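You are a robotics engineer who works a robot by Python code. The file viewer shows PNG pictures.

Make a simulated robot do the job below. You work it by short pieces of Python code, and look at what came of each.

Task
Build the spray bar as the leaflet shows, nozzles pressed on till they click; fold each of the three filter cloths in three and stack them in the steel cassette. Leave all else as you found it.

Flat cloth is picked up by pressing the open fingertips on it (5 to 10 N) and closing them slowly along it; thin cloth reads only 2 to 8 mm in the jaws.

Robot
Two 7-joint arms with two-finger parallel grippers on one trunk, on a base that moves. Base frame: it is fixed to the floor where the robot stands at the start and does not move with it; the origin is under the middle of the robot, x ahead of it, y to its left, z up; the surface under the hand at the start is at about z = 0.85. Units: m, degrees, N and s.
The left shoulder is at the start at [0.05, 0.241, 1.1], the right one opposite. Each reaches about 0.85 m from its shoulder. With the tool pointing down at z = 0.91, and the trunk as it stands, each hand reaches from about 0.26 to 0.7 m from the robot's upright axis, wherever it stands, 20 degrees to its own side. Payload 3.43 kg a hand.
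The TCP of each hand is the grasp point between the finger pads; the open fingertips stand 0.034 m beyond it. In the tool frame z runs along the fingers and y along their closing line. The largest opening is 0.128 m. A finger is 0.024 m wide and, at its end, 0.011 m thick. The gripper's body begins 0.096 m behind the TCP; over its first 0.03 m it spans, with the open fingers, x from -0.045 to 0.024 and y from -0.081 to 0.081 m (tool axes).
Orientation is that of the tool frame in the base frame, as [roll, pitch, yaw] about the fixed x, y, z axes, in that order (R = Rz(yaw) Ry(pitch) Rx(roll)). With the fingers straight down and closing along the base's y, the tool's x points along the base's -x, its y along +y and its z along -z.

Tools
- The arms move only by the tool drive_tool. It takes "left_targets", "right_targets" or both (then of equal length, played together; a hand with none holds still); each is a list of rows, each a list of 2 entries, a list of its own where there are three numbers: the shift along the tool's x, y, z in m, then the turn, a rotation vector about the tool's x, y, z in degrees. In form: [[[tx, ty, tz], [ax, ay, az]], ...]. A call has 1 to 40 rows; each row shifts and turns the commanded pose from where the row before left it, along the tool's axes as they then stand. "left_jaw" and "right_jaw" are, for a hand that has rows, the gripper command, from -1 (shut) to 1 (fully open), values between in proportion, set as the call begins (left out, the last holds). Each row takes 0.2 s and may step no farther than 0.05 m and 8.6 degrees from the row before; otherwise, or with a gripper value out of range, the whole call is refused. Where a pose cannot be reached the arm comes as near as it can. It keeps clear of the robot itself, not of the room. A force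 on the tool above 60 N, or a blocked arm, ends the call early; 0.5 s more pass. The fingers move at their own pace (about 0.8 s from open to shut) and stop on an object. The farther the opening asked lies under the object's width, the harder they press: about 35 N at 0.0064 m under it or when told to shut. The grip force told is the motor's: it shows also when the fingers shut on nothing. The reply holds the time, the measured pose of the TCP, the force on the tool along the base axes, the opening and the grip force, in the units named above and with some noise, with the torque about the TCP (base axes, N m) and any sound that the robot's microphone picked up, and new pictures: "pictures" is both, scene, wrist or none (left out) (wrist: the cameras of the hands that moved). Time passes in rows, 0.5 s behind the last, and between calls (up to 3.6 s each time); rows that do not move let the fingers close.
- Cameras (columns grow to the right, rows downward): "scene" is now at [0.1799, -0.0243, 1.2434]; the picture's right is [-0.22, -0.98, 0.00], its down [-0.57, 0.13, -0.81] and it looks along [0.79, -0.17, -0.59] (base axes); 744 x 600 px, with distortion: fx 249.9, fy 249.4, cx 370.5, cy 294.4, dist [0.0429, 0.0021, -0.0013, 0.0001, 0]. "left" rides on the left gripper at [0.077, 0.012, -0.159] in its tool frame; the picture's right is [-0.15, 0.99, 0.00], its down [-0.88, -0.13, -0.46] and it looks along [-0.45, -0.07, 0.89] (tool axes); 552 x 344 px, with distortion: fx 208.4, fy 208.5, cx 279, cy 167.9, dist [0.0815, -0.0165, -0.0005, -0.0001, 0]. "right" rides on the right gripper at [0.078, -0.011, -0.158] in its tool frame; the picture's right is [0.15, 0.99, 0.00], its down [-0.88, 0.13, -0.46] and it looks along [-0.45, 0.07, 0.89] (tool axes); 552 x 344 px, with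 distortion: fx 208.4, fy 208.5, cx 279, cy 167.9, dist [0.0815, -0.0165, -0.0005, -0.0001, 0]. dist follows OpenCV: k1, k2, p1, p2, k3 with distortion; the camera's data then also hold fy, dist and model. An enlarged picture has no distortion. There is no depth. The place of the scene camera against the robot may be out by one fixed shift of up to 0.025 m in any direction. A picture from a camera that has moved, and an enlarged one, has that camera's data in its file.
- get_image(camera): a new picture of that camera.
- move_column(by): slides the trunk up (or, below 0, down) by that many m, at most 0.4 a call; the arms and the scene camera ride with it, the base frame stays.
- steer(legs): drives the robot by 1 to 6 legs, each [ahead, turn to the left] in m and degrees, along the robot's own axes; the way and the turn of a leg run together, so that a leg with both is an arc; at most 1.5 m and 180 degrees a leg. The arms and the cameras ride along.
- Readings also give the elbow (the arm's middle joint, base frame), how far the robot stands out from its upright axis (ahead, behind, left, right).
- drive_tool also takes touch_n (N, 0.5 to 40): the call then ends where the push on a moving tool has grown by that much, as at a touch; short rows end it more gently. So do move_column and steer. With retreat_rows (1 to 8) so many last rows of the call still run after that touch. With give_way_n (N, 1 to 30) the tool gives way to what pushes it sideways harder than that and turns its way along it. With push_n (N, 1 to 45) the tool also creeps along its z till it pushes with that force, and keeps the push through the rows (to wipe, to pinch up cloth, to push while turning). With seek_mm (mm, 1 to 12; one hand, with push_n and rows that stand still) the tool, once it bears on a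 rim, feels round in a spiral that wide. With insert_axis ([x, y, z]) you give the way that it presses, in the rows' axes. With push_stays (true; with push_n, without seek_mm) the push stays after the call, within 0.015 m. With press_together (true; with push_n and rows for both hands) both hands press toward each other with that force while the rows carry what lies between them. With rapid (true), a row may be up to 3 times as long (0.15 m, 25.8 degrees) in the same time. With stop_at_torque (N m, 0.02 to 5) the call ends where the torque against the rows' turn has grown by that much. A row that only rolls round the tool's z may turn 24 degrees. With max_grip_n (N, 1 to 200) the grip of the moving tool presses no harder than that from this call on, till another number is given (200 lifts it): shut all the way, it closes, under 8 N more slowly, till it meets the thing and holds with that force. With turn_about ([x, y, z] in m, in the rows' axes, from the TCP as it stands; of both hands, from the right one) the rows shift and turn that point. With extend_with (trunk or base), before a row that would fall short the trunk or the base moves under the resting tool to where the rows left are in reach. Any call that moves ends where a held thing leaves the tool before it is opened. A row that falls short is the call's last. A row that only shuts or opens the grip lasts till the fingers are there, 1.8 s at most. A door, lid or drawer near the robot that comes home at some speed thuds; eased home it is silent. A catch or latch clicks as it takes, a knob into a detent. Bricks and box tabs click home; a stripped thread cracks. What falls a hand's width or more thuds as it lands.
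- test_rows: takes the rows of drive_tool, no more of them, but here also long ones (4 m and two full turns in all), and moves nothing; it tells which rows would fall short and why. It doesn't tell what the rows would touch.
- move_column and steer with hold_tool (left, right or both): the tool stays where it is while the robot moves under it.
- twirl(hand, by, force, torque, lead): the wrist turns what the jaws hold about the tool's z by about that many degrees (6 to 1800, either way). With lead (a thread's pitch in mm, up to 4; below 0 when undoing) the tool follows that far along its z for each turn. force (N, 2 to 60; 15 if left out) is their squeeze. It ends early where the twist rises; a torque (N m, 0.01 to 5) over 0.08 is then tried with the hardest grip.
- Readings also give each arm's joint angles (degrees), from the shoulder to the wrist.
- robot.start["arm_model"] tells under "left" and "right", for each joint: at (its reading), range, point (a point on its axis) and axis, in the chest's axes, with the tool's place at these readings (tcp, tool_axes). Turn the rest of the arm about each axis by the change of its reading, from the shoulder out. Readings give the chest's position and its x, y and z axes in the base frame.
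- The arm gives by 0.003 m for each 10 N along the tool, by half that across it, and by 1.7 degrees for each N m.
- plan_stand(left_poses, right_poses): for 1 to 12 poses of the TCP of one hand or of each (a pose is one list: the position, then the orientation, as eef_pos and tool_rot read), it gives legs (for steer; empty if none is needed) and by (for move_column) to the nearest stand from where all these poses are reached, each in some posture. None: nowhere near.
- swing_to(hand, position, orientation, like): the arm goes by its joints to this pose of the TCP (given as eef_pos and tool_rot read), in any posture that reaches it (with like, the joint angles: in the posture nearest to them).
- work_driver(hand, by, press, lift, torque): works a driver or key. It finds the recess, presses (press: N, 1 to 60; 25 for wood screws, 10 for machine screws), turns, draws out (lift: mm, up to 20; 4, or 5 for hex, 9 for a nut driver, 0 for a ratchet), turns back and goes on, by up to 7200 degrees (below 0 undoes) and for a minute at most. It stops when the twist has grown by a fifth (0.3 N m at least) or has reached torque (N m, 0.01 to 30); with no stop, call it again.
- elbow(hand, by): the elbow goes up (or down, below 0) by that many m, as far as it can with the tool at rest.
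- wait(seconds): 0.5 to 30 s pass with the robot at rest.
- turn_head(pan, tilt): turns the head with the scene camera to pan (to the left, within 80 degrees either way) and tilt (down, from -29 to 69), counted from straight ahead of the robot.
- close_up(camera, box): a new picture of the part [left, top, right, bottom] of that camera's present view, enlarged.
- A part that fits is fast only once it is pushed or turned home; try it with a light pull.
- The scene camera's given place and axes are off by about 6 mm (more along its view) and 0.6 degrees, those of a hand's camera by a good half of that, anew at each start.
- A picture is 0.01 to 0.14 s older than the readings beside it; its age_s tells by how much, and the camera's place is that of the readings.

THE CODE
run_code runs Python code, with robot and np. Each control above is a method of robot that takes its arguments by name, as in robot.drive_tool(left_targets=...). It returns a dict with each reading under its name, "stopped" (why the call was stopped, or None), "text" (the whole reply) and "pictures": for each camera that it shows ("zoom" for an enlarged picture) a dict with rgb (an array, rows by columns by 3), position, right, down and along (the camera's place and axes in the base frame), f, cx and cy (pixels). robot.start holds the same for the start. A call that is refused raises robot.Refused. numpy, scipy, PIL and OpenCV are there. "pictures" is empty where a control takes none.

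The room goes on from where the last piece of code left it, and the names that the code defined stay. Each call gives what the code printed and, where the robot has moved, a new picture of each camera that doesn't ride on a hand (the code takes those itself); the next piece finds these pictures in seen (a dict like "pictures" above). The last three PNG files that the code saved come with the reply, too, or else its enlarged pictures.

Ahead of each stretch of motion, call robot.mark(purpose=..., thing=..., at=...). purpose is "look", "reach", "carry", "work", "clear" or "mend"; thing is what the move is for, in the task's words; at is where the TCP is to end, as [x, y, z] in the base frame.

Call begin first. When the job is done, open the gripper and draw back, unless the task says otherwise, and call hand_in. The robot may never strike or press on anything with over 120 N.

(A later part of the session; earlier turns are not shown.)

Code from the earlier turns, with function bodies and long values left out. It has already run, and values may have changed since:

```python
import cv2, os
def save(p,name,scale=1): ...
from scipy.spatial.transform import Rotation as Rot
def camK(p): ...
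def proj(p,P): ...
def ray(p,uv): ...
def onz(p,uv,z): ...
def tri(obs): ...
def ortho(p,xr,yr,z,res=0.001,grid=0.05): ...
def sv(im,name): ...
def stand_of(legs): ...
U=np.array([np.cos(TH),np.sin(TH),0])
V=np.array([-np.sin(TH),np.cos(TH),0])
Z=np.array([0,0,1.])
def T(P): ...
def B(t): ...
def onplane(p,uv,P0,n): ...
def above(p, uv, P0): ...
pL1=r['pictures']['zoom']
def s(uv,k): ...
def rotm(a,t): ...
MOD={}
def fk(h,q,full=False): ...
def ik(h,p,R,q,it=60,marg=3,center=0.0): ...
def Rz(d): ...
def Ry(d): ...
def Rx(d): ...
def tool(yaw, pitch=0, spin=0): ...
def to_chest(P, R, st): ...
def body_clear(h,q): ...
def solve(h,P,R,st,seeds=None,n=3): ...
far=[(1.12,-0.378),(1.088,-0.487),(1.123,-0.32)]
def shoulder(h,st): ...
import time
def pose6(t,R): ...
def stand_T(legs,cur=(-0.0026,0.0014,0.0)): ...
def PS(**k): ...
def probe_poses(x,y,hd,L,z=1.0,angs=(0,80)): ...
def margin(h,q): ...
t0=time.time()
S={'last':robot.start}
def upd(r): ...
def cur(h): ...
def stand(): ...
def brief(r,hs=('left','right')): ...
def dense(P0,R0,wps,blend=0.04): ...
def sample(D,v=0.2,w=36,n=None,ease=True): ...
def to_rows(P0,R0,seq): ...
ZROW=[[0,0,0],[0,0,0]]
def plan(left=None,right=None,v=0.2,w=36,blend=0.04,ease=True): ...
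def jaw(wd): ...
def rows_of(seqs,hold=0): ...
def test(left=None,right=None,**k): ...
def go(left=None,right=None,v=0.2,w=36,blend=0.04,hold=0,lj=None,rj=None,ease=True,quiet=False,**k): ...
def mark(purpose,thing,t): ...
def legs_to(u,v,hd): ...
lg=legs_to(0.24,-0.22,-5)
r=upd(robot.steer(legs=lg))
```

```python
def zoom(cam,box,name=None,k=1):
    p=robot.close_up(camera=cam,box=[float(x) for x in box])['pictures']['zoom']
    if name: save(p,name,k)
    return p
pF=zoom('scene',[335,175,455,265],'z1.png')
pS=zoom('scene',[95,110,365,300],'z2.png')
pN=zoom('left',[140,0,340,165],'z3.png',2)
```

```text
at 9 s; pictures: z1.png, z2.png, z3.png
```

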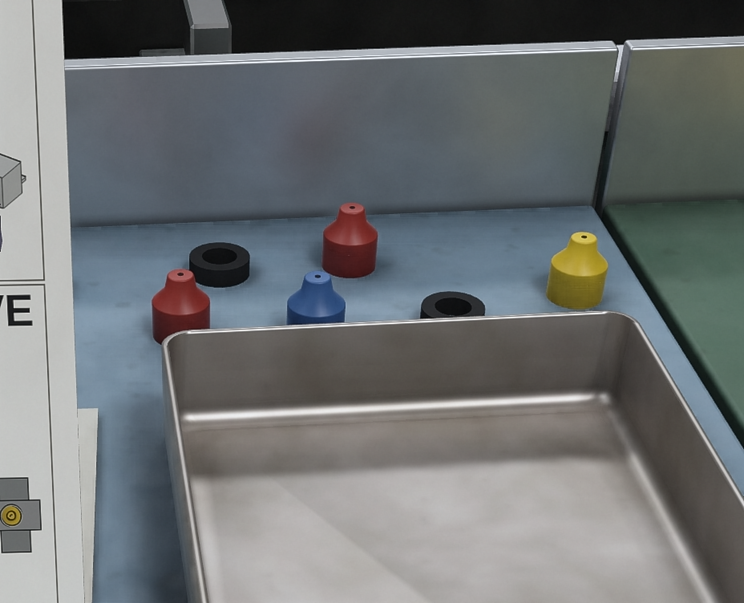

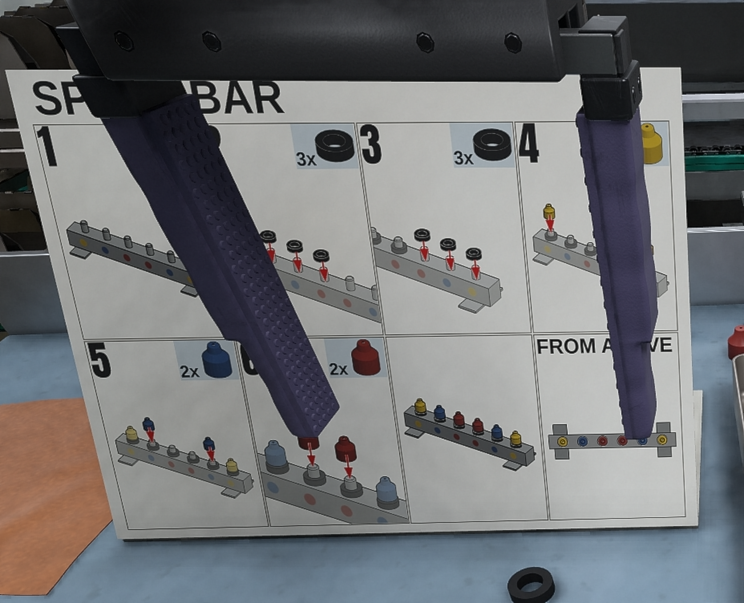

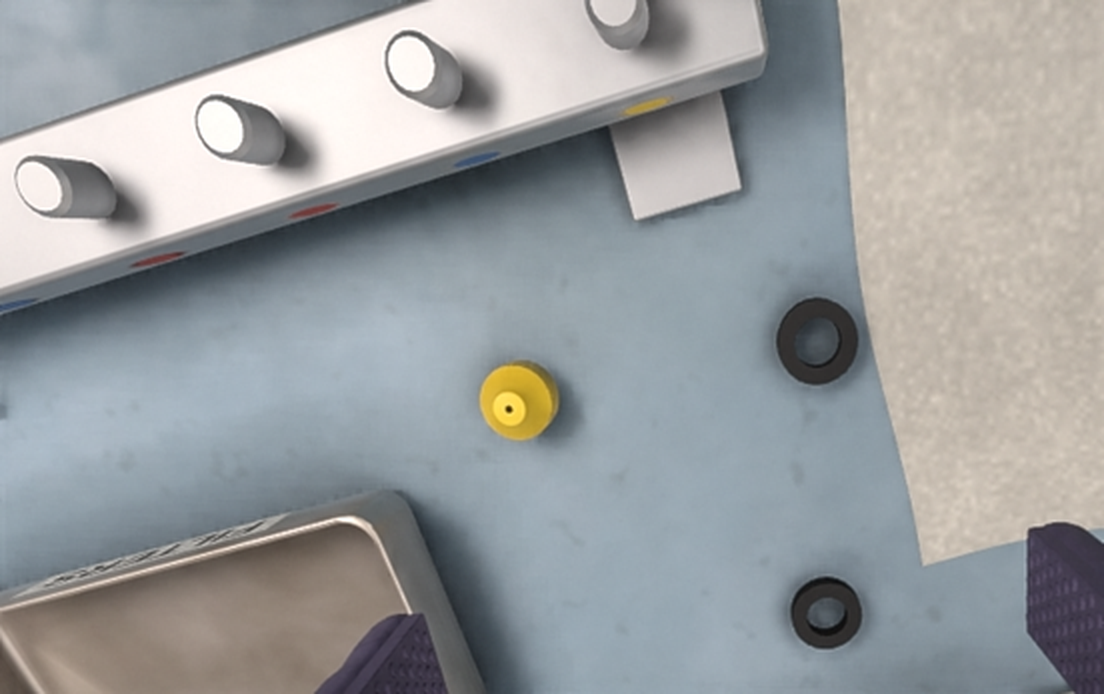

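```python
for n,uv,z in [('red1',(352,208),.881),('red2',(180,275),.881),('blue',(317,276),.881),('yel',(584,237),.881),('w1',(219,254),.858),('w2',(453,303),.858),('wall',(400,210),.85),('foot',(98,409),.853)]:
    print(n,T(onz(pF,uv,z)))
for n,uv,z in [('s4',(38,186),.920),('s3',(220,127),.92),('s2',(411,64),.92),('yel',(508,409),.881),('wA',(817,344),.858),('wB',(826,616),.858)]:
    print(n,T(onz(pN,s(uv,2),z)))
print(tri([(pN,s((38,186),2)),(pL1,s((348,431),2))]), T(tri([(pN,s((38,186),2)),(pL1,s((348,431),2))])[0]))
print(T(tri([(pN,s((508,409),2)),(pL1,s((745,482),2))])[0]))
a=onz(pN,s((777,344),2),.858); b=onz(pN,s((858,344),2),.858); print('washer OD',np.linalg.norm(a-b))
a=onz(pN,s((794,344),2),.858); b=onz(pN,s((840,344),2),.858); print('washer ID',np.linalg.norm(a-b))
a=onz(pN,s((480,402),2),.868); b=onz(pN,s((557,402),2),.868); print('noz OD',np.linalg.norm(a-b))
```

```text
red1 [ 1.1316 -0.3817  0.881 ]
red2 [ 1.0731 -0.2925  0.881 ]
blue [ 1.0657 -0.3546  0.881 ]
yel [ 1.0904 -0.4861  0.881 ]
w1 [ 1.1365 -0.3169  0.858 ]
w2 [ 1.0763 -0.4225  0.858 ]
wall [ 1.1911 -0.4191  0.85  ]
foot [ 1.0094 -0.2504  0.853 ]
s4 [ 0.5375 -0.3204  0.92  ]
s3 [ 0.5372 -0.2613  0.92  ]
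s2 [ 0.5366 -0.2023  0.92  ]
yel [ 0.6349 -0.2178  0.881 ]
wA [ 0.6434 -0.102   0.858 ]
wB [ 0.7525 -0.1197  0.858 ]
(array([ 0.5764, -0.2421,  0.9244]), [0.0005825890923597961, 0.0005825890923597003]) [ 0.5388 -0.3172  0.9244]
[ 0.6348 -0.2162  0.8858]
washer OD 0.030649088297643932
washer ID 0.01740570639788891
noz OD 0.02918762469865352
at 9 s; pictures: none, as the robot has not moved
```

```python
LOG=[]
def snap(h,t,half=0.05,name=None,k=1):
    # enlarged picture around bench point t
    full=robot.get_image(camera=h)['pictures'][h]
    uv=proj(full,B(t))[0]; d=np.linalg.norm(B(t)-full['position']); hp=max(half/d*full['f'],29)
    H,W=full['rgb'].shape[:2]; hw=hp*W/H
    box=[max(0,uv[0]-hw),max(0,uv[1]-hp),min(W,uv[0]+hw),min(H,uv[1]+hp)]
    p=zoom(h,box,name,k)
    if h!='scene': p['tcp']=cur(h); p['hand']=h
    return p
def rect(p,t,half=0.03,res=0.0001):
    # top-down patch in bench axes at the height t[2]; up = +u, left = +v
    n=int(round(2*half/res)); g=(np.arange(n)-(n-1)/2)*res
    Uu,Vv=np.meshgrid(t[0]-g,t[1]-g,indexing='ij')
    P=Uu.ravel()[:,None]*U+Vv.ravel()[:,None]*V+t[2]*Z
    uv=proj(p,P).astype(np.float32)
    return cv2.remap(np.ascontiguousarray(p['rgb']).astype(np.uint8),uv[:,0].reshape(n,n),uv[:,1].reshape(n,n),cv2.INTER_CUBIC),Uu,Vv
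pN['tcp']=cur('left'); pN['hand']='left'
wA=(0.6434,-0.102); wB=(0.7525,-0.1197)
RL=tool(90)
test(left=[((wA[0],wA[1],0.945),RL)])
mark('reach','washer',(wA[0],wA[1],0.886))
r=go(left=[((wA[0],wA[1],0.945),RL)],lj=0.052)
pf=robot.get_image(camera='left')['pictures']['left']; save(pf,'z1.png',2)
pA1=snap('left',(wA[0],wA[1],0.87),0.05,'z2.png',2)
```

```text
every row is in reach
t=11.8
  L T=[ 0.6427 -0.1019  0.9448] zT=[-0.002  0.003 -1.   ] F=[ 0.5 -0.2  2.3] w=0.0516 g=0.1 q=[130, 39, -121, 116, -64, 74, -18]
  left joints allow a turn about the tool's z of: [160.0, -200.0]
at 12 s; pictures: scene, z1.png, z2.png
```

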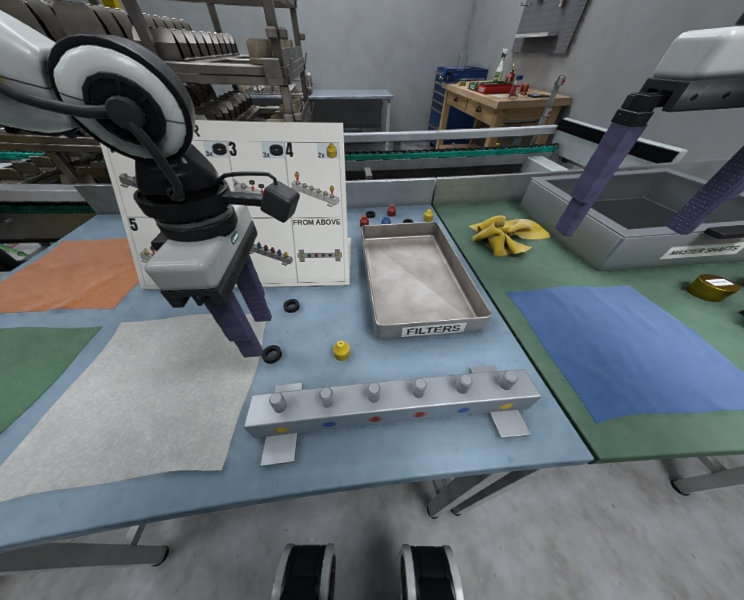

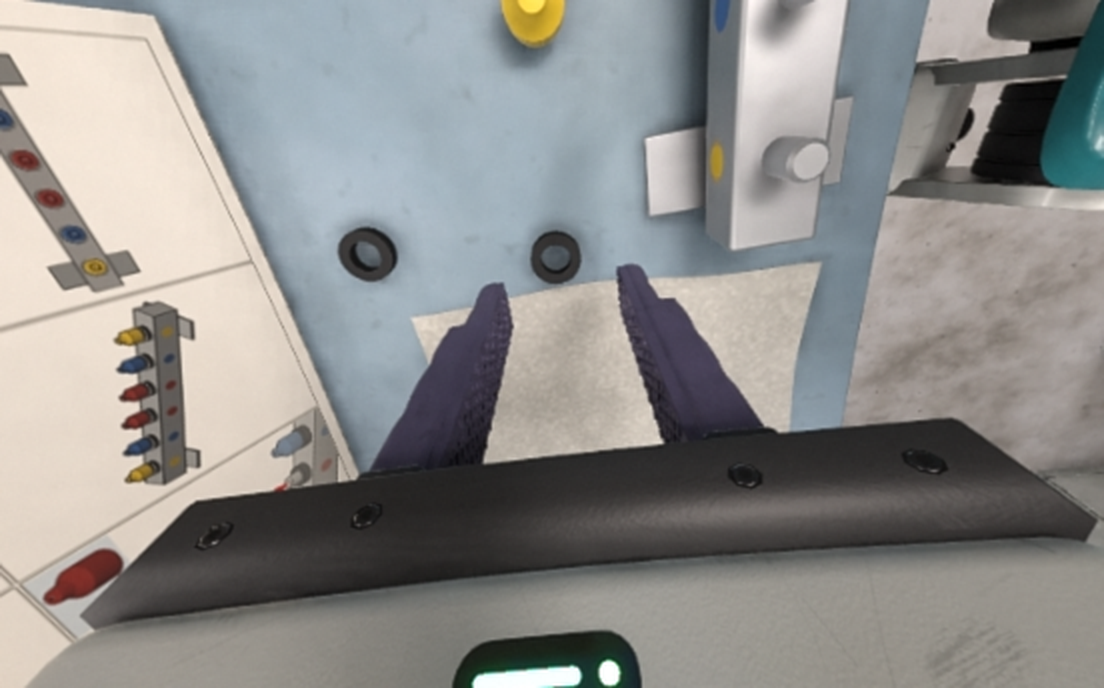

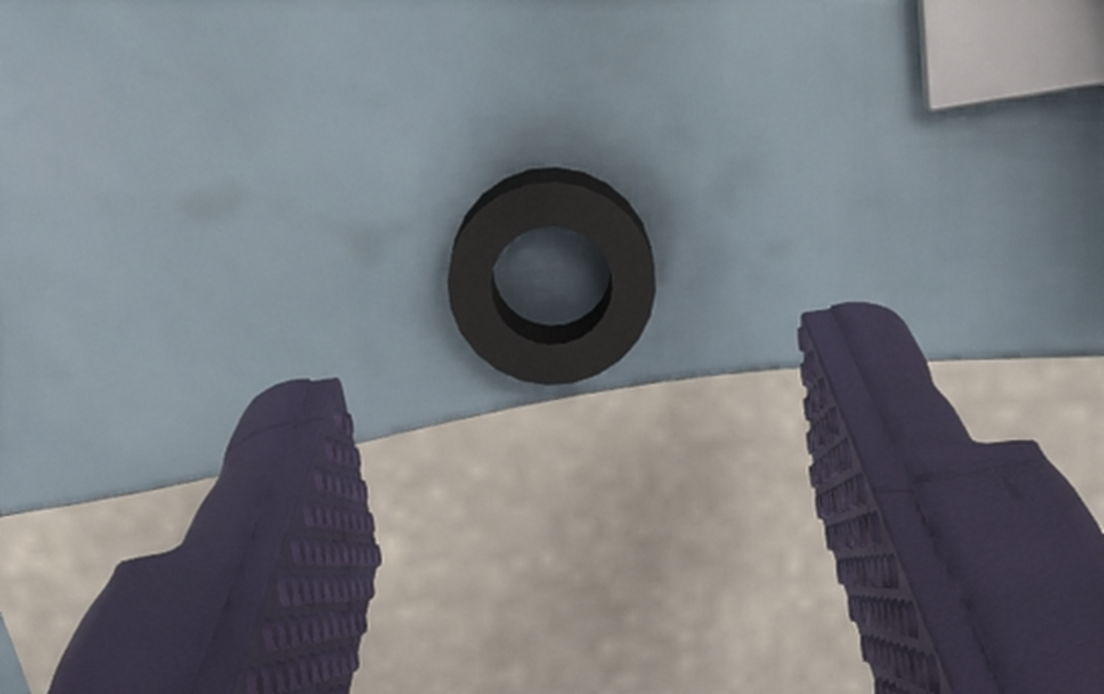

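```python
from scipy import ndimage as ndi
def find_washer(p,t,show=None,half=0.026):
    t=np.array(t,float)
    for it in range(2):
        im,Uu,Vv=rect(p,t,half); g=cv2.GaussianBlur(im,(0,0),1.5).astype(float)
        v=g[...,1]*0.5+g[...,2]*0.5; rr=np.hypot(Uu-t[0],Vv-t[1])
        dark=np.percentile(v[rr<0.015],25); bg=np.percentile(v[(rr>0.017)&(rr<0.02)],30)
        m=(v<(dark+bg)/2)&(g[...,2]-g[...,1]<10)
        lab,n=ndi.label(m); k=np.argmax([((lab==i+1)&(rr<0.016)).sum() for i in range(n)])+1
        m=ndi.binary_fill_holes(lab==k); t[:2]=Uu[m].mean(),Vv[m].mean(); D=2*np.sqrt(m.sum()/np.pi)*1e-4
    if show is not None:
        o=im.copy(); o[m^ndi.binary_erosion(m)]=(255,0,0); show.append(o)
    return t,D
def sheet(L,name):
    h=max(x.shape[0] for x in L); sv(np.hstack([np.pad(x,((0,h-x.shape[0]),(0,4),(0,0))) for x in L]),name)
pB1=snap('left',(wB[0],wB[1],0.855),0.035); pY1=snap('left',(0.635,-0.218,0.87),0.035); pS1=snap('left',(0.537,-0.143,0.92),0.03)
L=[]; o={}
for n,p,t in [('A0',pN,wA),('B0',pN,wB),('A1',pA1,wA),('B1',pB1,wB)]:
    o[n]=find_washer(p,(*t,0.855),L); print(n,o[n])
sheet(L,'z1.png')
L=[rect(pN,(0.537,-0.143,0.92),0.02)[0],rect(pS1,(0.537,-0.143,0.92),0.02)[0],rect(pN,(0.635,-0.218,0.881),0.02)[0],rect(pY1,(0.635,-0.218,0.881),0.02)[0]]
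sheet(L,'z2.png')
for a,b,pa_,pb_ in (('A0','A1',pN,pA1),('B0','B1',pN,pB1)):
    X,e=tri([(pa_,proj(pa_,B(o[a][0]))[0]),(pb_,proj(pb_,B(o[b][0]))[0])]); print(T(X),e)
P,R=cur('left')
im=cv2.resize(pA1['rgb'],None,fx=2,fy=2,interpolation=cv2.INTER_CUBIC)
for sy in (-1,1):
    for sx in (-1,1):
        for zz in (0.034,0.0):
            uv=proj(pA1,P+R@np.array([sx*0.012,sy*0.0258,zz]))[0]; cv2.circle(im,(int(uv[0]*2+.5),int(uv[1]*2+.5)),3,(255,255,0),-1)
sv(im,'z3.png')
```

```text
A0 (array([ 0.6429, -0.1016,  0.855 ]), np.float64(0.03107962645549865))
B0 (array([ 0.7523, -0.1194,  0.855 ]), np.float64(0.03234671638168262))
A1 (array([ 0.6428, -0.107 ,  0.855 ]), np.float64(0.032201932898797525))
B1 (array([ 0.7529, -0.1248,  0.855 ]), np.float64(0.03290536291917751))
[ 0.6446 -0.1002  0.833 ] [0.0008739349411506533, 0.0008739349411508104]
[ 0.7631 -0.1192  0.8317] [0.0011965582247966255, 0.0011965582247962904]
at 12 s; pictures: z2.png, z3.png
```

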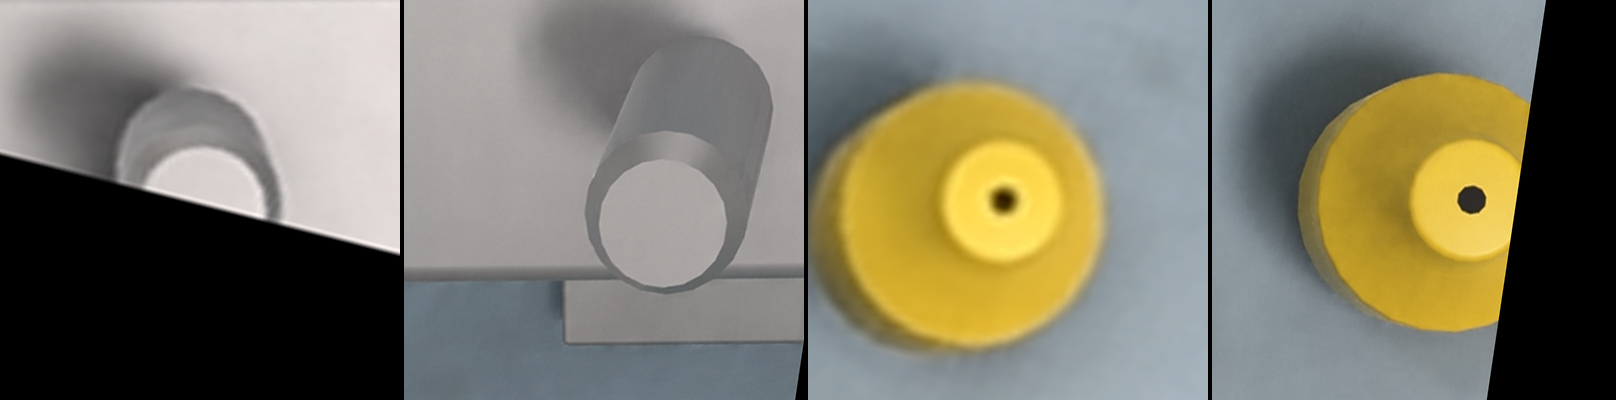

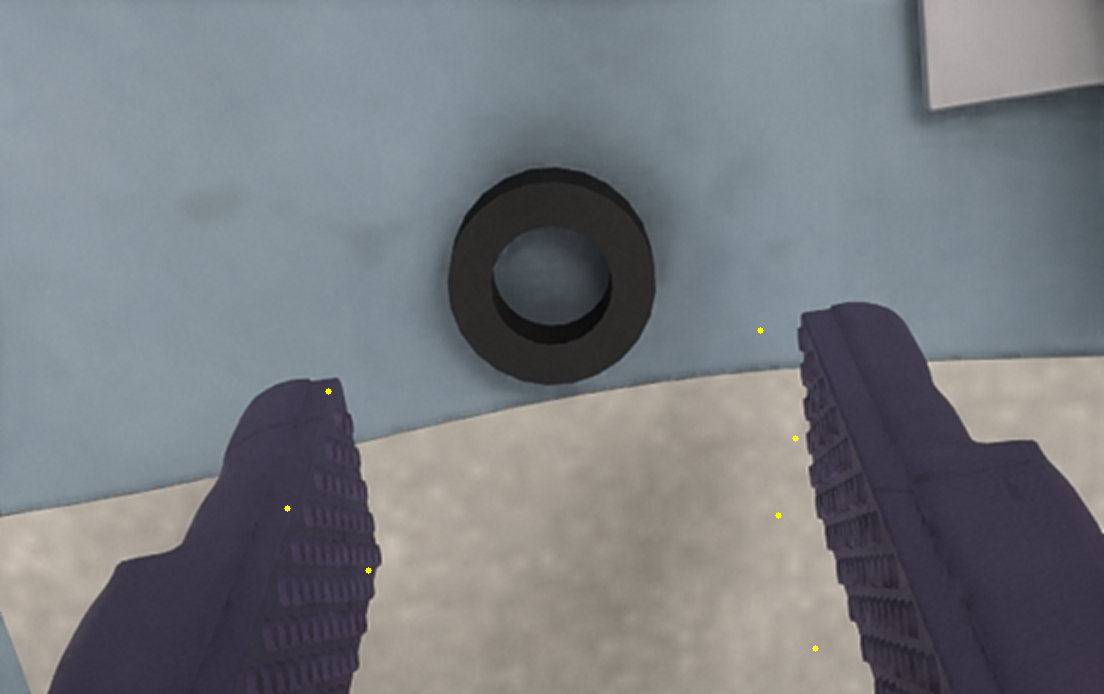

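```python
from scipy.optimize import least_squares
CAL={'left':np.zeros(6),'right':np.zeros(6),'scene':np.zeros(6)}
def cal(p,h=None,d=None):
    if d is None: d=CAL[h or p.get('hand','scene')]
    R=np.array([p['right'],p['down'],p['along']],float); q=dict(p)
    R2=Rot.from_rotvec(np.radians(d[3:])).as_matrix()@R
    q['position']=np.array(p['position'])+R.T@(d[:3]*1e-3); q['right'],q['down'],q['along']=R2
    return q
OBS={'left':[],'right':[]}; FING={'left':[],'right':[]}; PRI={'left':{},'right':{}}
def addobs(h,name,p,t=None,uv=None,sig=0.4):
    # t: bench point as measured in a top-down patch of picture p (raw or corrected)
    if uv is None: uv=proj(p,B(t))[0]
    OBS[h].append((name,p.get('raw',p),np.array(uv,float),sig))
def C(p):
    q=cal(p); q['raw']=p; return q
def ba(h,verbose=True):
    names=sorted({o[0] for o in OBS[h]}); X0=[]
    for n in names:
        oo=[(o[1],o[2]) for o in OBS[h] if o[0]==n]; z=PRI[h].get(n,(None,))[0]
        X0.append(onz(oo[0][0],oo[0][1],z) if z is not None else tri(oo)[0])
    nr=[]
    for n,p,uv,sg in OBS[h]+FING[h]:
        c,v=ray(p,uv); R=np.array([p['right'],p['down'],p['along']],float); nr.append((c,R,R@v))
    def res(x):
        d=x[:6]; dR=Rot.from_rotvec(np.radians(d[3:])).as_matrix(); out=[d[:3]/3.0,d[3:]/0.35,[(x[6]-1)/1.5,(x[7])/0.7,x[8]/0.7]]; X=x[9:].reshape(-1,3)
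        for (n,p,uv,sg),(c,R,vc) in zip(OBS[h]+FING[h],nr):
            if isinstance(n,str): P=X[names.index(n)]*1e-3
            else:
                sx,sy,wd=n; Pt,Rt=p['tcp']; P=Pt+Rt@np.array([sx*(0.012+x[7]*1e-3),sy*(wd/2+x[6]*1e-3),0.034+x[8]*1e-3])
            q=dR@(R@(P-c)-d[:3]*1e-3); out.append((q-vc*(q@vc))*1e3/sg)
        for n,(z,sz) in PRI[h].items():
            if n in names: out.append([(X[names.index(n)][2]-z*1e3)/sz])
        return np.concatenate(out)
    sol=least_squares(res,np.r_[CAL[h],1,0,0,(np.array(X0)*1e3).ravel()])
    CAL[h]=sol.x[:6]; X=sol.x[9:].reshape(-1,3)*1e-3
    if verbose:
        sd=np.sqrt(np.diag(np.linalg.inv(sol.jac.T@sol.jac)))
        print('cal',sol.x[:9].round(2),'sd',sd[:6].round(2),'cost',round(2*sol.cost,1),'n',len(nr))
        for i,(n,P) in enumerate(zip(names,X)): print(' ',n,T(P).round(4),sd[9+3*i:12+3*i].round(1))
    return {n:T(P) for n,P in zip(names,X)}
addobs('left','wA',pN,o['A0'][0]); addobs('left','wB',pN,o['B0'][0]); addobs('left','wA',pA1,o['A1'][0]); addobs('left','wB',pB1,o['B1'][0])
def patch_pt(t,half,px,py,res=1e-4):
    n=round(2*half/res); return np.array([t[0]-(py-(n-1)/2)*res,t[1]-(px-(n-1)/2)*res,t[2]])
addobs('left','s1',pN,patch_pt((0.537,-0.143,0.92),0.02,204,208),sig=0.6); addobs('left','s1',pS1,patch_pt((0.537,-0.143,0.92),0.02,663-404,223))
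addobs('left','y1',pN,patch_pt((0.635,-0.218,0.881),0.02,1004-808,200)); addobs('left','y1',pY1,patch_pt((0.635,-0.218,0.881),0.02,1471-1212,199))
PRI['left'].update(wA=(0.855,3),wB=(0.855,3),s1=(0.92,4),y1=(0.882,4))
FING['left']+= [((1,-1,0.0516),pA1,np.array(s((339,378),2)),0.25),((1,1,0.0516),pA1,np.array(s((801,313),2)),0.25)]
pL1['tcp']=(np.array(robot.start['left_eef_pos']),Rot.from_euler('xyz',robot.start['left_tool_rot'],degrees=True).as_matrix())
FING['left']+= [((1,-1,0.1281),pL1,np.array(s((889,36),2)),0.3),((-1,-1,0.1281),pL1,np.array(s((922,146),2)),0.4)]
FING['left']+= [((1,1,0.1281),pN,np.array(s((1029,528),2)),0.3),((-1,1,0.1281),pN,np.array(s((1027,631),2)),0.4)]
X=ba('left')
```

```text
cal [-3.3   1.45  5.96 -0.04 -0.24  0.07  1.02 -0.24 -0.34] sd [0.61 0.65 1.13 0.15 0.16 0.11] cost 24.9 n 14
  s1 [ 0.5404 -0.1466  0.9205] [0.9 0.5 1.9]
  wA [ 0.6454 -0.1048  0.8547] [0.3 0.6 2.2]
  wB [ 0.7536 -0.1221  0.8547] [1.1 0.7 2.3]
  y1 [ 0.6381 -0.2196  0.8803] [0.5 0.9 3.5]
at 12 s; pictures: none, as the robot has not moved
```

```python
wA=X['wA']
r=go(left=[((wA[0],wA[1],0.891),RL)],v=0.1)
pA2=snap('left',(wA[0],wA[1],0.855),0.04,'z1.png',2)
L=[]; t,D=find_washer(C(pA2),(wA[0],wA[1],0.855),L); print(t,D)
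r=go(left=[((wA[0],wA[1],0.879),RL)],v=0.012,ease=False,touch_n=5)
```

```text
t=13.2
  L T=[ 0.6458 -0.1044  0.891 ] zT=[ 0.005 -0.003 -1.   ] F=[-0.1 -1.   1. ] w=0.0516 g=0.1 q=[124, 37, -125, 118, -71, 67, -16]
  left joints allow a turn about the tool's z of: [160.0, -200.0]
[ 0.6458 -0.1047  0.855 ] 0.03219263983945139
t=15.0
  STOPPED: stopped in row 6 (left hand): the force on the tool changed by as much as was asked; the commanded pose now lies on the row's line, as far along as the tool got
  L T=[ 0.6467 -0.1053  0.8843] zT=[-0.003 -0.003 -1.   ] F=[0.7 0.6 2. ] w=0.0516 g=0.1 q=[123, 37, -125, 117, -72, 67, -16]
  left joints allow a turn about the tool's z of: [160.0, -200.0]
  stopped in row 6 (left hand): the force on the tool changed by as much as was asked; the commanded pose now lies on the row's line, as far along as the tool got
at 15 s; pictures: scene, z1.png
```

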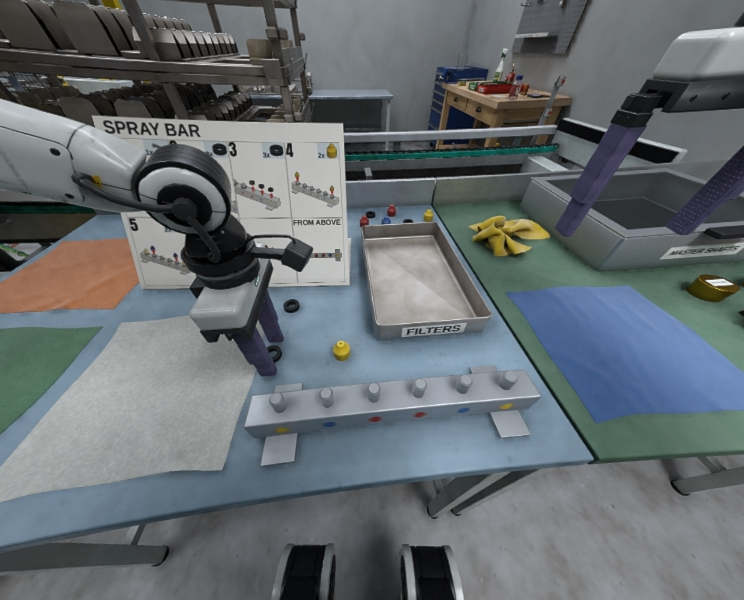

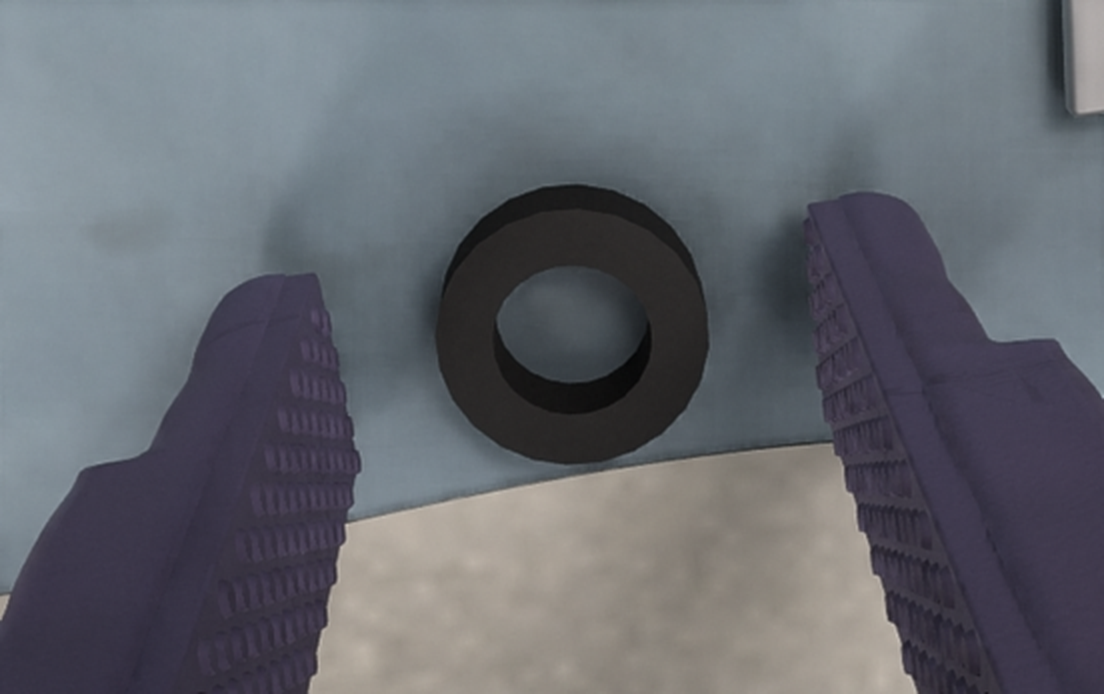

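```python
addobs('left','wA',C(pA2),t)
PRI['left'].update(wA=(0.8548,0.7),wB=(0.8548,0.7))
X=ba('left')
def rel(h,d,n=1,hold=0,**k):
    # straight shift d in bench axes
    P,R=cur(h); v_=[float(x) for x in R.T@B(d)/n]
    r=upd(robot.drive_tool(**{h+'_targets':[[v_,[0,0,0]]]*n+[ZROW]*hold},**k)); brief(r,[h]); return r
r=rel('left',(-0.0005,0.0003,0.001),hold=3,left_jaw=-1)
s1=X['s1']
mark('carry','washer onto stud 1',(s1[0],s1[1],0.931))
P=T(cur('left')[0])
r=go(left=[((P[0],P[1],0.968),RL),((s1[0],s1[1],0.966),RL)],blend=0.03)
pH=snap('left',(s1[0],s1[1],0.93),0.035,'z1.png',2)
pS2=snap('left',(s1[0],s1[1]-0.059,0.92),0.03,'z2.png',2)
```

```text
cal [-3.24  1.31  5.92 -0.   -0.23  0.07  1.03 -0.23 -0.3 ] sd [0.55 0.63 1.11 0.14 0.15 0.11] cost 25.8 n 15
  s1 [ 0.5404 -0.1466  0.9205] [0.9 0.5 1.8]
  wA [ 0.6456 -0.1048  0.8548] [0.3 0.4 0.7]
  wB [ 0.7536 -0.1221  0.8548] [0.6 0.5 0.7]
  y1 [ 0.6381 -0.2196  0.8806] [0.5 0.9 3.4]
t=16.0
  L T=[ 0.6455 -0.1051  0.8849] zT=[-0.003 -0.003 -1.   ] F=[ 0.2 -0.2  1.5] w=0.0288 g=35.6 q=[123, 37, -125, 118, -72, 67, -16]
  left joints allow a turn about the tool's z of: [160.0, -200.0]
t=17.8
  L T=[ 0.5394 -0.1469  0.9661] zT=[-0.     0.005 -1.   ] F=[ 0.8 -0.7  0.1] w=0.0288 g=35.3 q=[136, 32, -113, 130, -57, 71, 1]
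  left joints allow a turn about the tool's z of: [180.0, -210.0]
at 18 s; pictures: scene, z1.png, z2.png
```

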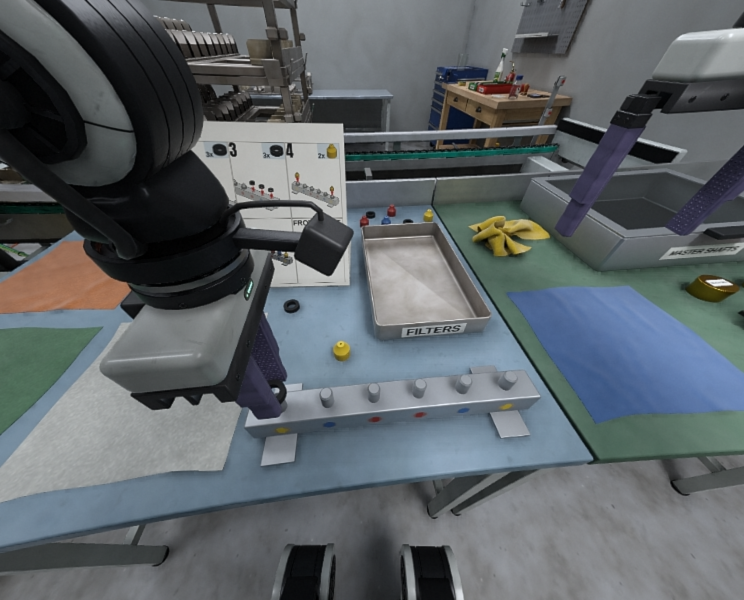

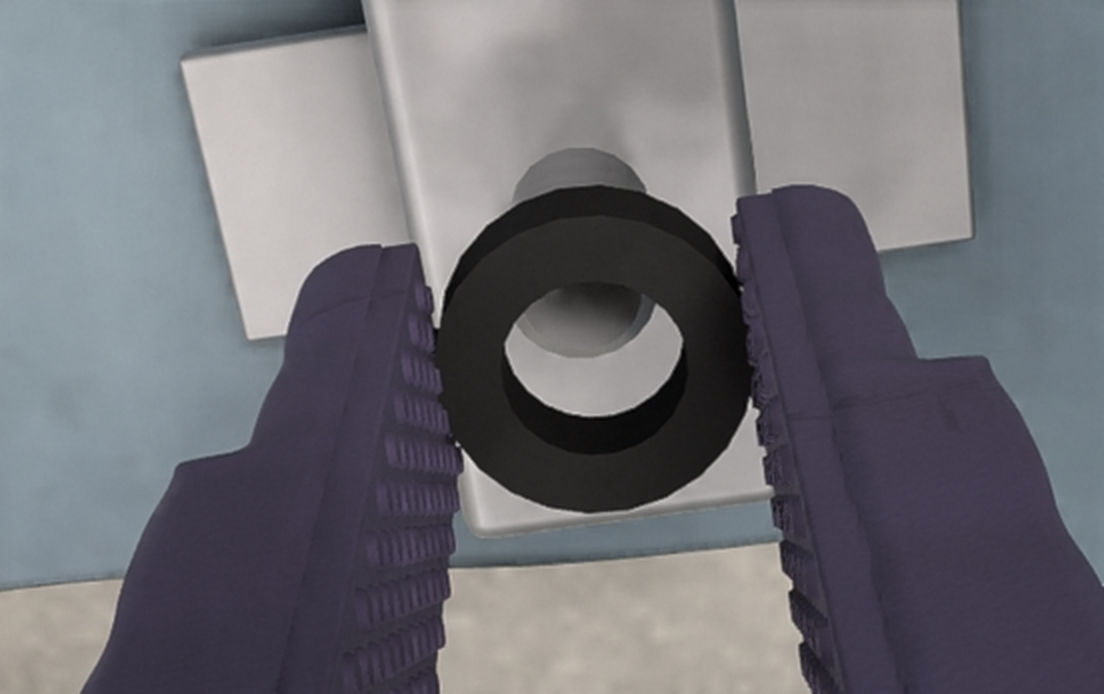

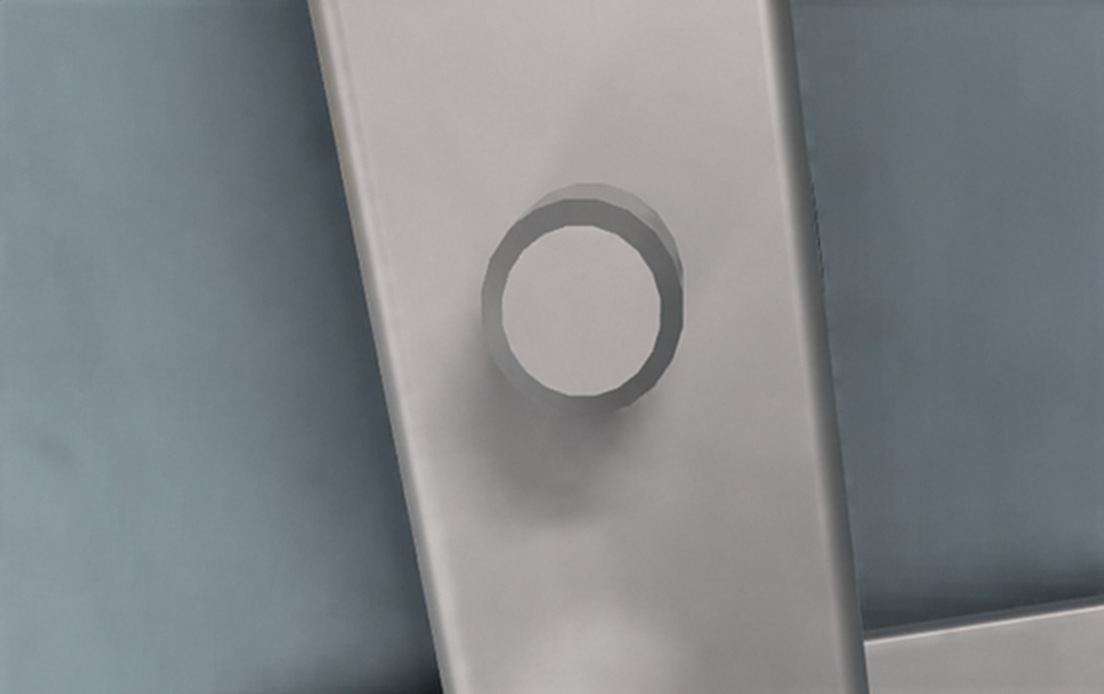

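```python
def circ(p,t,r0,win=0.0012,ang=None,show=None,fixr=False,sign=0,half=None,search=0.0):
    t=np.array(t,float); half=half or r0+0.008; im,Uu,Vv=rect(p,t,half); n=im.shape[0]; c0=(n-1)/2
    g=cv2.GaussianBlur(im.astype(np.float32),(0,0),1.5)
    gx=cv2.Sobel(g,cv2.CV_32F,1,0,ksize=3)/8; gy=cv2.Sobel(g,cv2.CV_32F,0,1,ksize=3)/8
    A=np.radians(np.arange(0,360,3.0) if ang is None else np.concatenate([np.arange(a,b,2.0) for a,b in ang]))  # 0 = patch right, 90 = patch down
    ca,sa=np.cos(A),np.sin(A); c=np.array([c0,c0]); r=r0*1e4
    def resp(cx,cy,rr):
        x=(cx+ca[:,None]*rr).astype(np.float32); y=(cy+sa[:,None]*rr).astype(np.float32)
        d=cv2.remap(gx,x,y,cv2.INTER_LINEAR)*ca[:,None,None]+cv2.remap(gy,x,y,cv2.INTER_LINEAR)*sa[:,None,None]
        return np.linalg.norm(d,axis=2) if sign==0 else np.maximum(sign*d.mean(2),0)
    if search:
        k=np.arange(-search*1e4,search*1e4+1,2); best=max(((np.sqrt(resp(c0+a,c0+b,np.array([[r-2,r,r+2]])).max(1)).mean(),a,b) for a in k for b in k)); c=c+best[1:]
    for w_ in (win,win/2):
        rr=r+np.arange(-w_*1e4,w_*1e4+.1,0.5)[None]; m=resp(c[0],c[1],rr); k=m.argmax(1); rb=rr[0][k]; st=m.max(1); ok=(k>0)&(k<rr.size-1)&(st>0.25)
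        x=c[0]+ca*rb; y=c[1]+sa*rb
        f=lambda q:np.hypot(x[ok]-q[0],y[ok]-q[1])-(r0*1e4 if fixr else q[2])
        so=least_squares(f,[c[0],c[1],r],loss='cauchy',f_scale=1.0); c=so.x[:2]; r=r0*1e4 if fixr else so.x[2]
    inl=(np.abs(so.fun)<1.5).sum()/len(A)
    if show is not None:
        o=im.copy()
        for a in np.radians(np.arange(0,360,8)): cv2.circle(o,(int(round(c[0]+r*np.cos(a))),int(round(c[1]+r*np.sin(a)))),1,(255,0,255),-1)
        cv2.drawMarker(o,(int(round(c[0])),int(round(c[1]))),(0,255,0),0,8); show.append(o)
    return np.array([t[0]-(c[1]-c0)*1e-4,t[1]-(c[0]-c0)*1e-4,t[2]]),round(r*1e-4,5),round(float(inl),2)
L=[]
a=circ(C(pS2),(s1[0],s1[1]-0.059,0.9205),0.0064,search=0.003,show=L,sign=-1); print('s2',a); addobs('left','s2',C(pS2),a[0])
for nm,v_ in (('s2',-0.2056),('s3',-0.2646),('s4',-0.3236)):
    b=circ(C(pN),(s1[0],v_,0.9205),0.0064,search=0.003,show=L,sign=-1); print(nm,b); addobs('left',nm,C(pN),b[0]); PRI['left'][nm]=(0.9205,2)
b=circ(C(pS1),(s1[0],s1[1],0.9205),0.0064,search=0.003,show=L,sign=-1); print('s1',b)
P=T(cur('left')[0])
for z in (0.9395,0.9405):
    print('washer top in',circ(C(pH),(P[0],P[1],z),0.009,search=0.002,show=L)); print('washer top out',circ(C(pH),(P[0],P[1],z),0.0155,search=0.002,ang=[(120,240)]))
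print('washer bottom in',circ(C(pH),(P[0],P[1],0.9315),0.009,search=0.002,ang=[(110,250)],sign=-1,fixr=True,show=L))
print('stud base',circ(C(pH),(s1[0],s1[1],0.9185),0.008,search=0.002,ang=[(125,235)],fixr=True,show=L))
sheet(L[:5],'z1.png'); sheet(L[5:],'z2.png'); X=ba('left')
```

```text
s2 (array([ 0.5406, -0.2045,  0.9205]), np.float64(0.00617), 1.0)
s2 (array([ 0.541 , -0.2044,  0.9205]), np.float64(0.00628), 1.0)
s3 (array([ 0.5417, -0.2622,  0.9205]), np.float64(0.00625), 1.0)
s4 (array([ 0.5424, -0.32  ,  0.9205]), np.float64(0.00617), 0.93)
s1 (array([ 0.5404, -0.1466,  0.9205]), np.float64(0.0062), 1.0)
washer top in (array([ 0.5389, -0.146 ,  0.9395]), np.float64(0.00878), 0.91)
washer top out (array([ 0.5389, -0.1459,  0.9395]), np.float64(0.01494), 1.0)
washer top in (array([ 0.5389, -0.1465,  0.9405]), np.float64(0.00873), 0.91)
washer top out (array([ 0.5389, -0.1464,  0.9405]), np.float64(0.01488), 1.0)
washer bottom in (array([ 0.5389, -0.1466,  0.9315]), 0.009, 0.96)
stud base (array([ 0.5399, -0.1466,  0.9185]), 0.008, 1.0)
cal [-3.21  1.32  5.68  0.   -0.22  0.06  1.08 -0.22 -0.34] sd [0.54 0.62 1.   0.14 0.14 0.11] cost 26.0 n 19
  s1 [ 0.5403 -0.1467  0.9205] [0.9 0.5 1.8]
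  s2 [ 0.5407 -0.2045  0.9201] [0.4 0.4 1.3]
  s3 [ 0.5416 -0.2623  0.9205] [0.7 1.1 2. ]
  s4 [ 0.5423 -0.3201  0.9205] [0.7 1.5 2. ]
  wA [ 0.6456 -0.1048  0.8548] [0.3 0.4 0.7]
  wB [ 0.7536 -0.1221  0.8548] [0.6 0.5 0.7]
  y1 [ 0.638  -0.2197  0.8804] [0.5 0.9 3.4]
at 18 s; pictures: z1.png, z2.png
```

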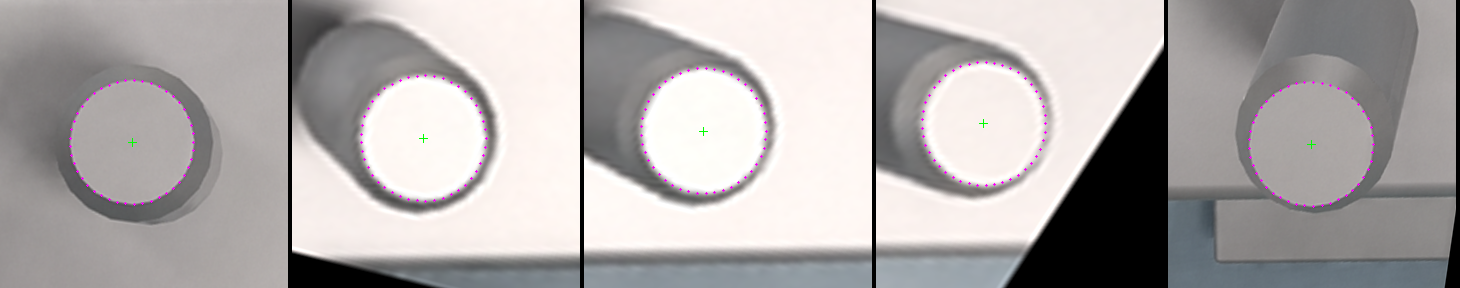

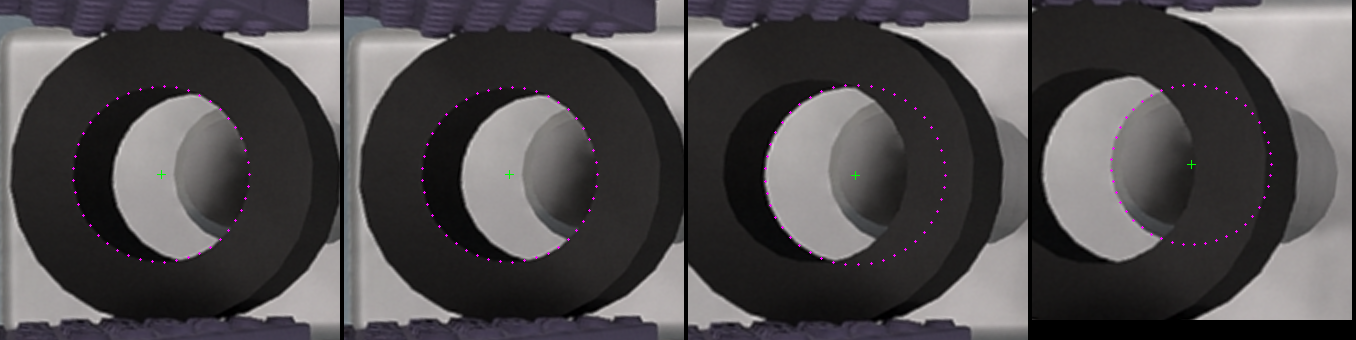

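```python
P=T(cur('left')[0]); Rc=cur('left')[1]
tg=(P[0]+0.0012,P[1]-0.0001)
r=go(left=[((tg[0],tg[1],0.960),Rc,0.002),((tg[0],tg[1],0.924),Rc)],v=0.025,ease=False,touch_n=6)
p=snap('left',(s1[0],s1[1],0.905),0.035,'z1.png',2)
```

```text
t=20.2
  STOPPED: stopped in row 9 (left hand): the force on the tool changed by as much as was asked; the commanded pose now lies on the row's line, as far along as the tool got
  L T=[ 0.5416 -0.1471  0.931 ] zT=[-0.     0.003 -1.   ] F=[-0.4 -0.   2.5] w=0.0288 g=35.2 q=[132, 31, -116, 132, -63, 66, 4]
  left joints allow a turn about the tool's z of: [180.0, -210.0]
  stopped in row 9 (left hand): the force on the tool changed by as much as was asked; the commanded pose now lies on the row's line, as far along as the tool got
at 20 s; pictures: scene, z1.png
```

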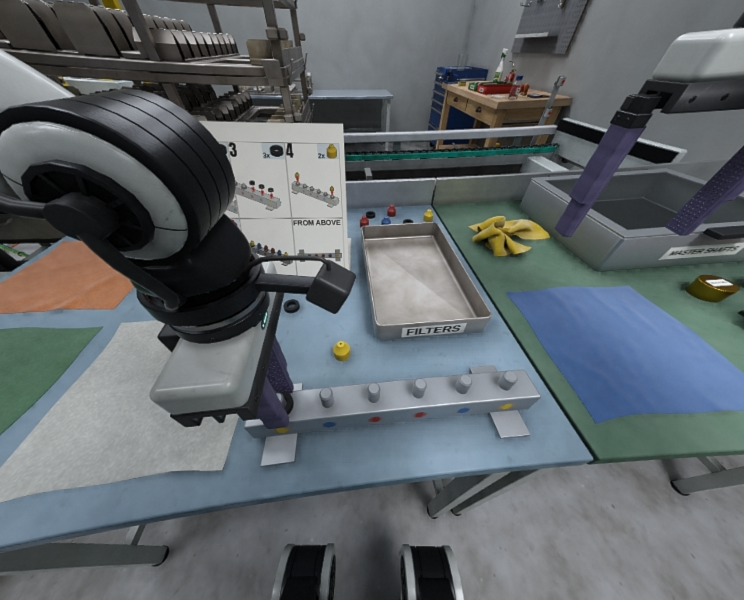

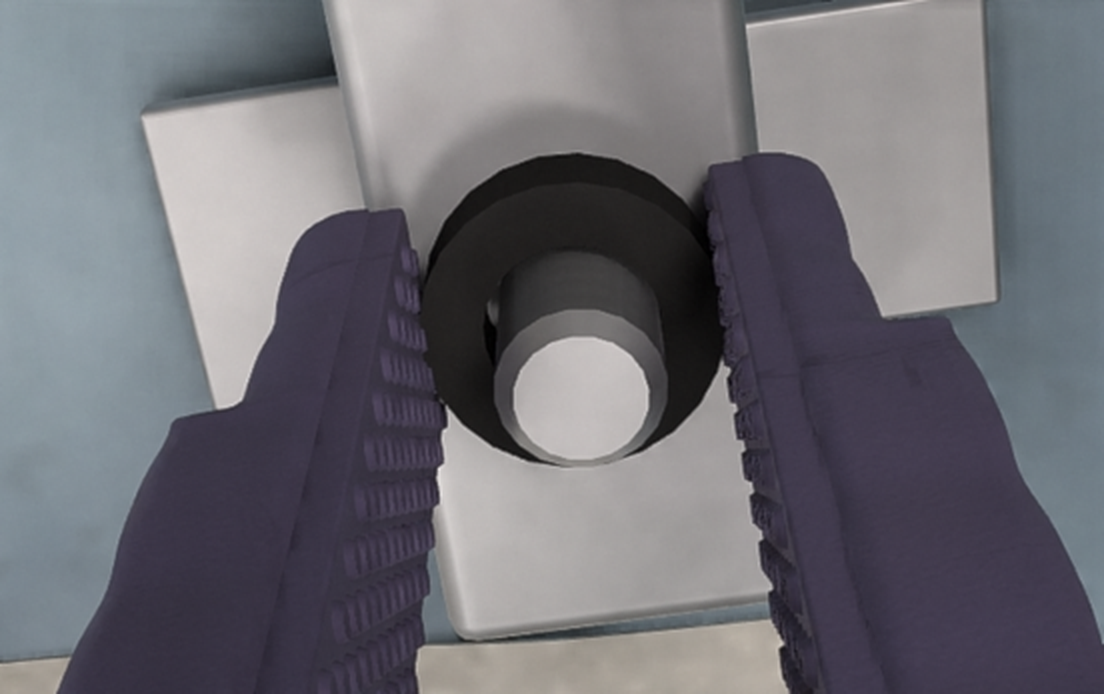

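```python
pf['hand']='left'
print('leaflet bottom edge',T(onz(C(pf),s((152,38),2),0.853)),T(onz(C(pf),s((300,345),2),0.853)))
def opn(h,wd,rows=2,**k):
    r=upd(robot.drive_tool(**{h+'_targets':[ZROW]*rows,h+'_jaw':jaw(wd)},**k)); return r
P=T(cur('left')[0]); wB=X['wB']
mark('clear','washer on stud 1',(P[0],P[1],0.97))
opn('left',0.05,1)
mark('reach','washer',(wB[0],wB[1],0.8855))
r=go(left=[((P[0],P[1],0.978),RL,0.015),((wB[0],wB[1],0.955),RL,0.04),((wB[0],wB[1],0.905),RL)])
p=snap('left',(wB[0],wB[1],0.855),0.04,'z1.png',2)
t,D=find_washer(C(p),(wB[0],wB[1],0.8548)); print(t,D); addobs('left','wB',C(p),t)
```

```text
leaflet bottom edge [ 0.8124 -0.2303  0.853 ] [ 0.8178 -0.0705  0.853 ]
t=23.1
  L T=[ 0.7535 -0.1224  0.9049] zT=[-0.002  0.003 -1.   ] F=[0.4 0.1 0.3] w=0.0498 g=0.1 q=[116, 28, -120, 90, -67, 74, -32]
  left joints allow a turn about the tool's z of: [140.0, -210.0]
[ 0.7535 -0.1219  0.8548] 0.03215326286924253
at 23 s; pictures: scene, z1.png
```

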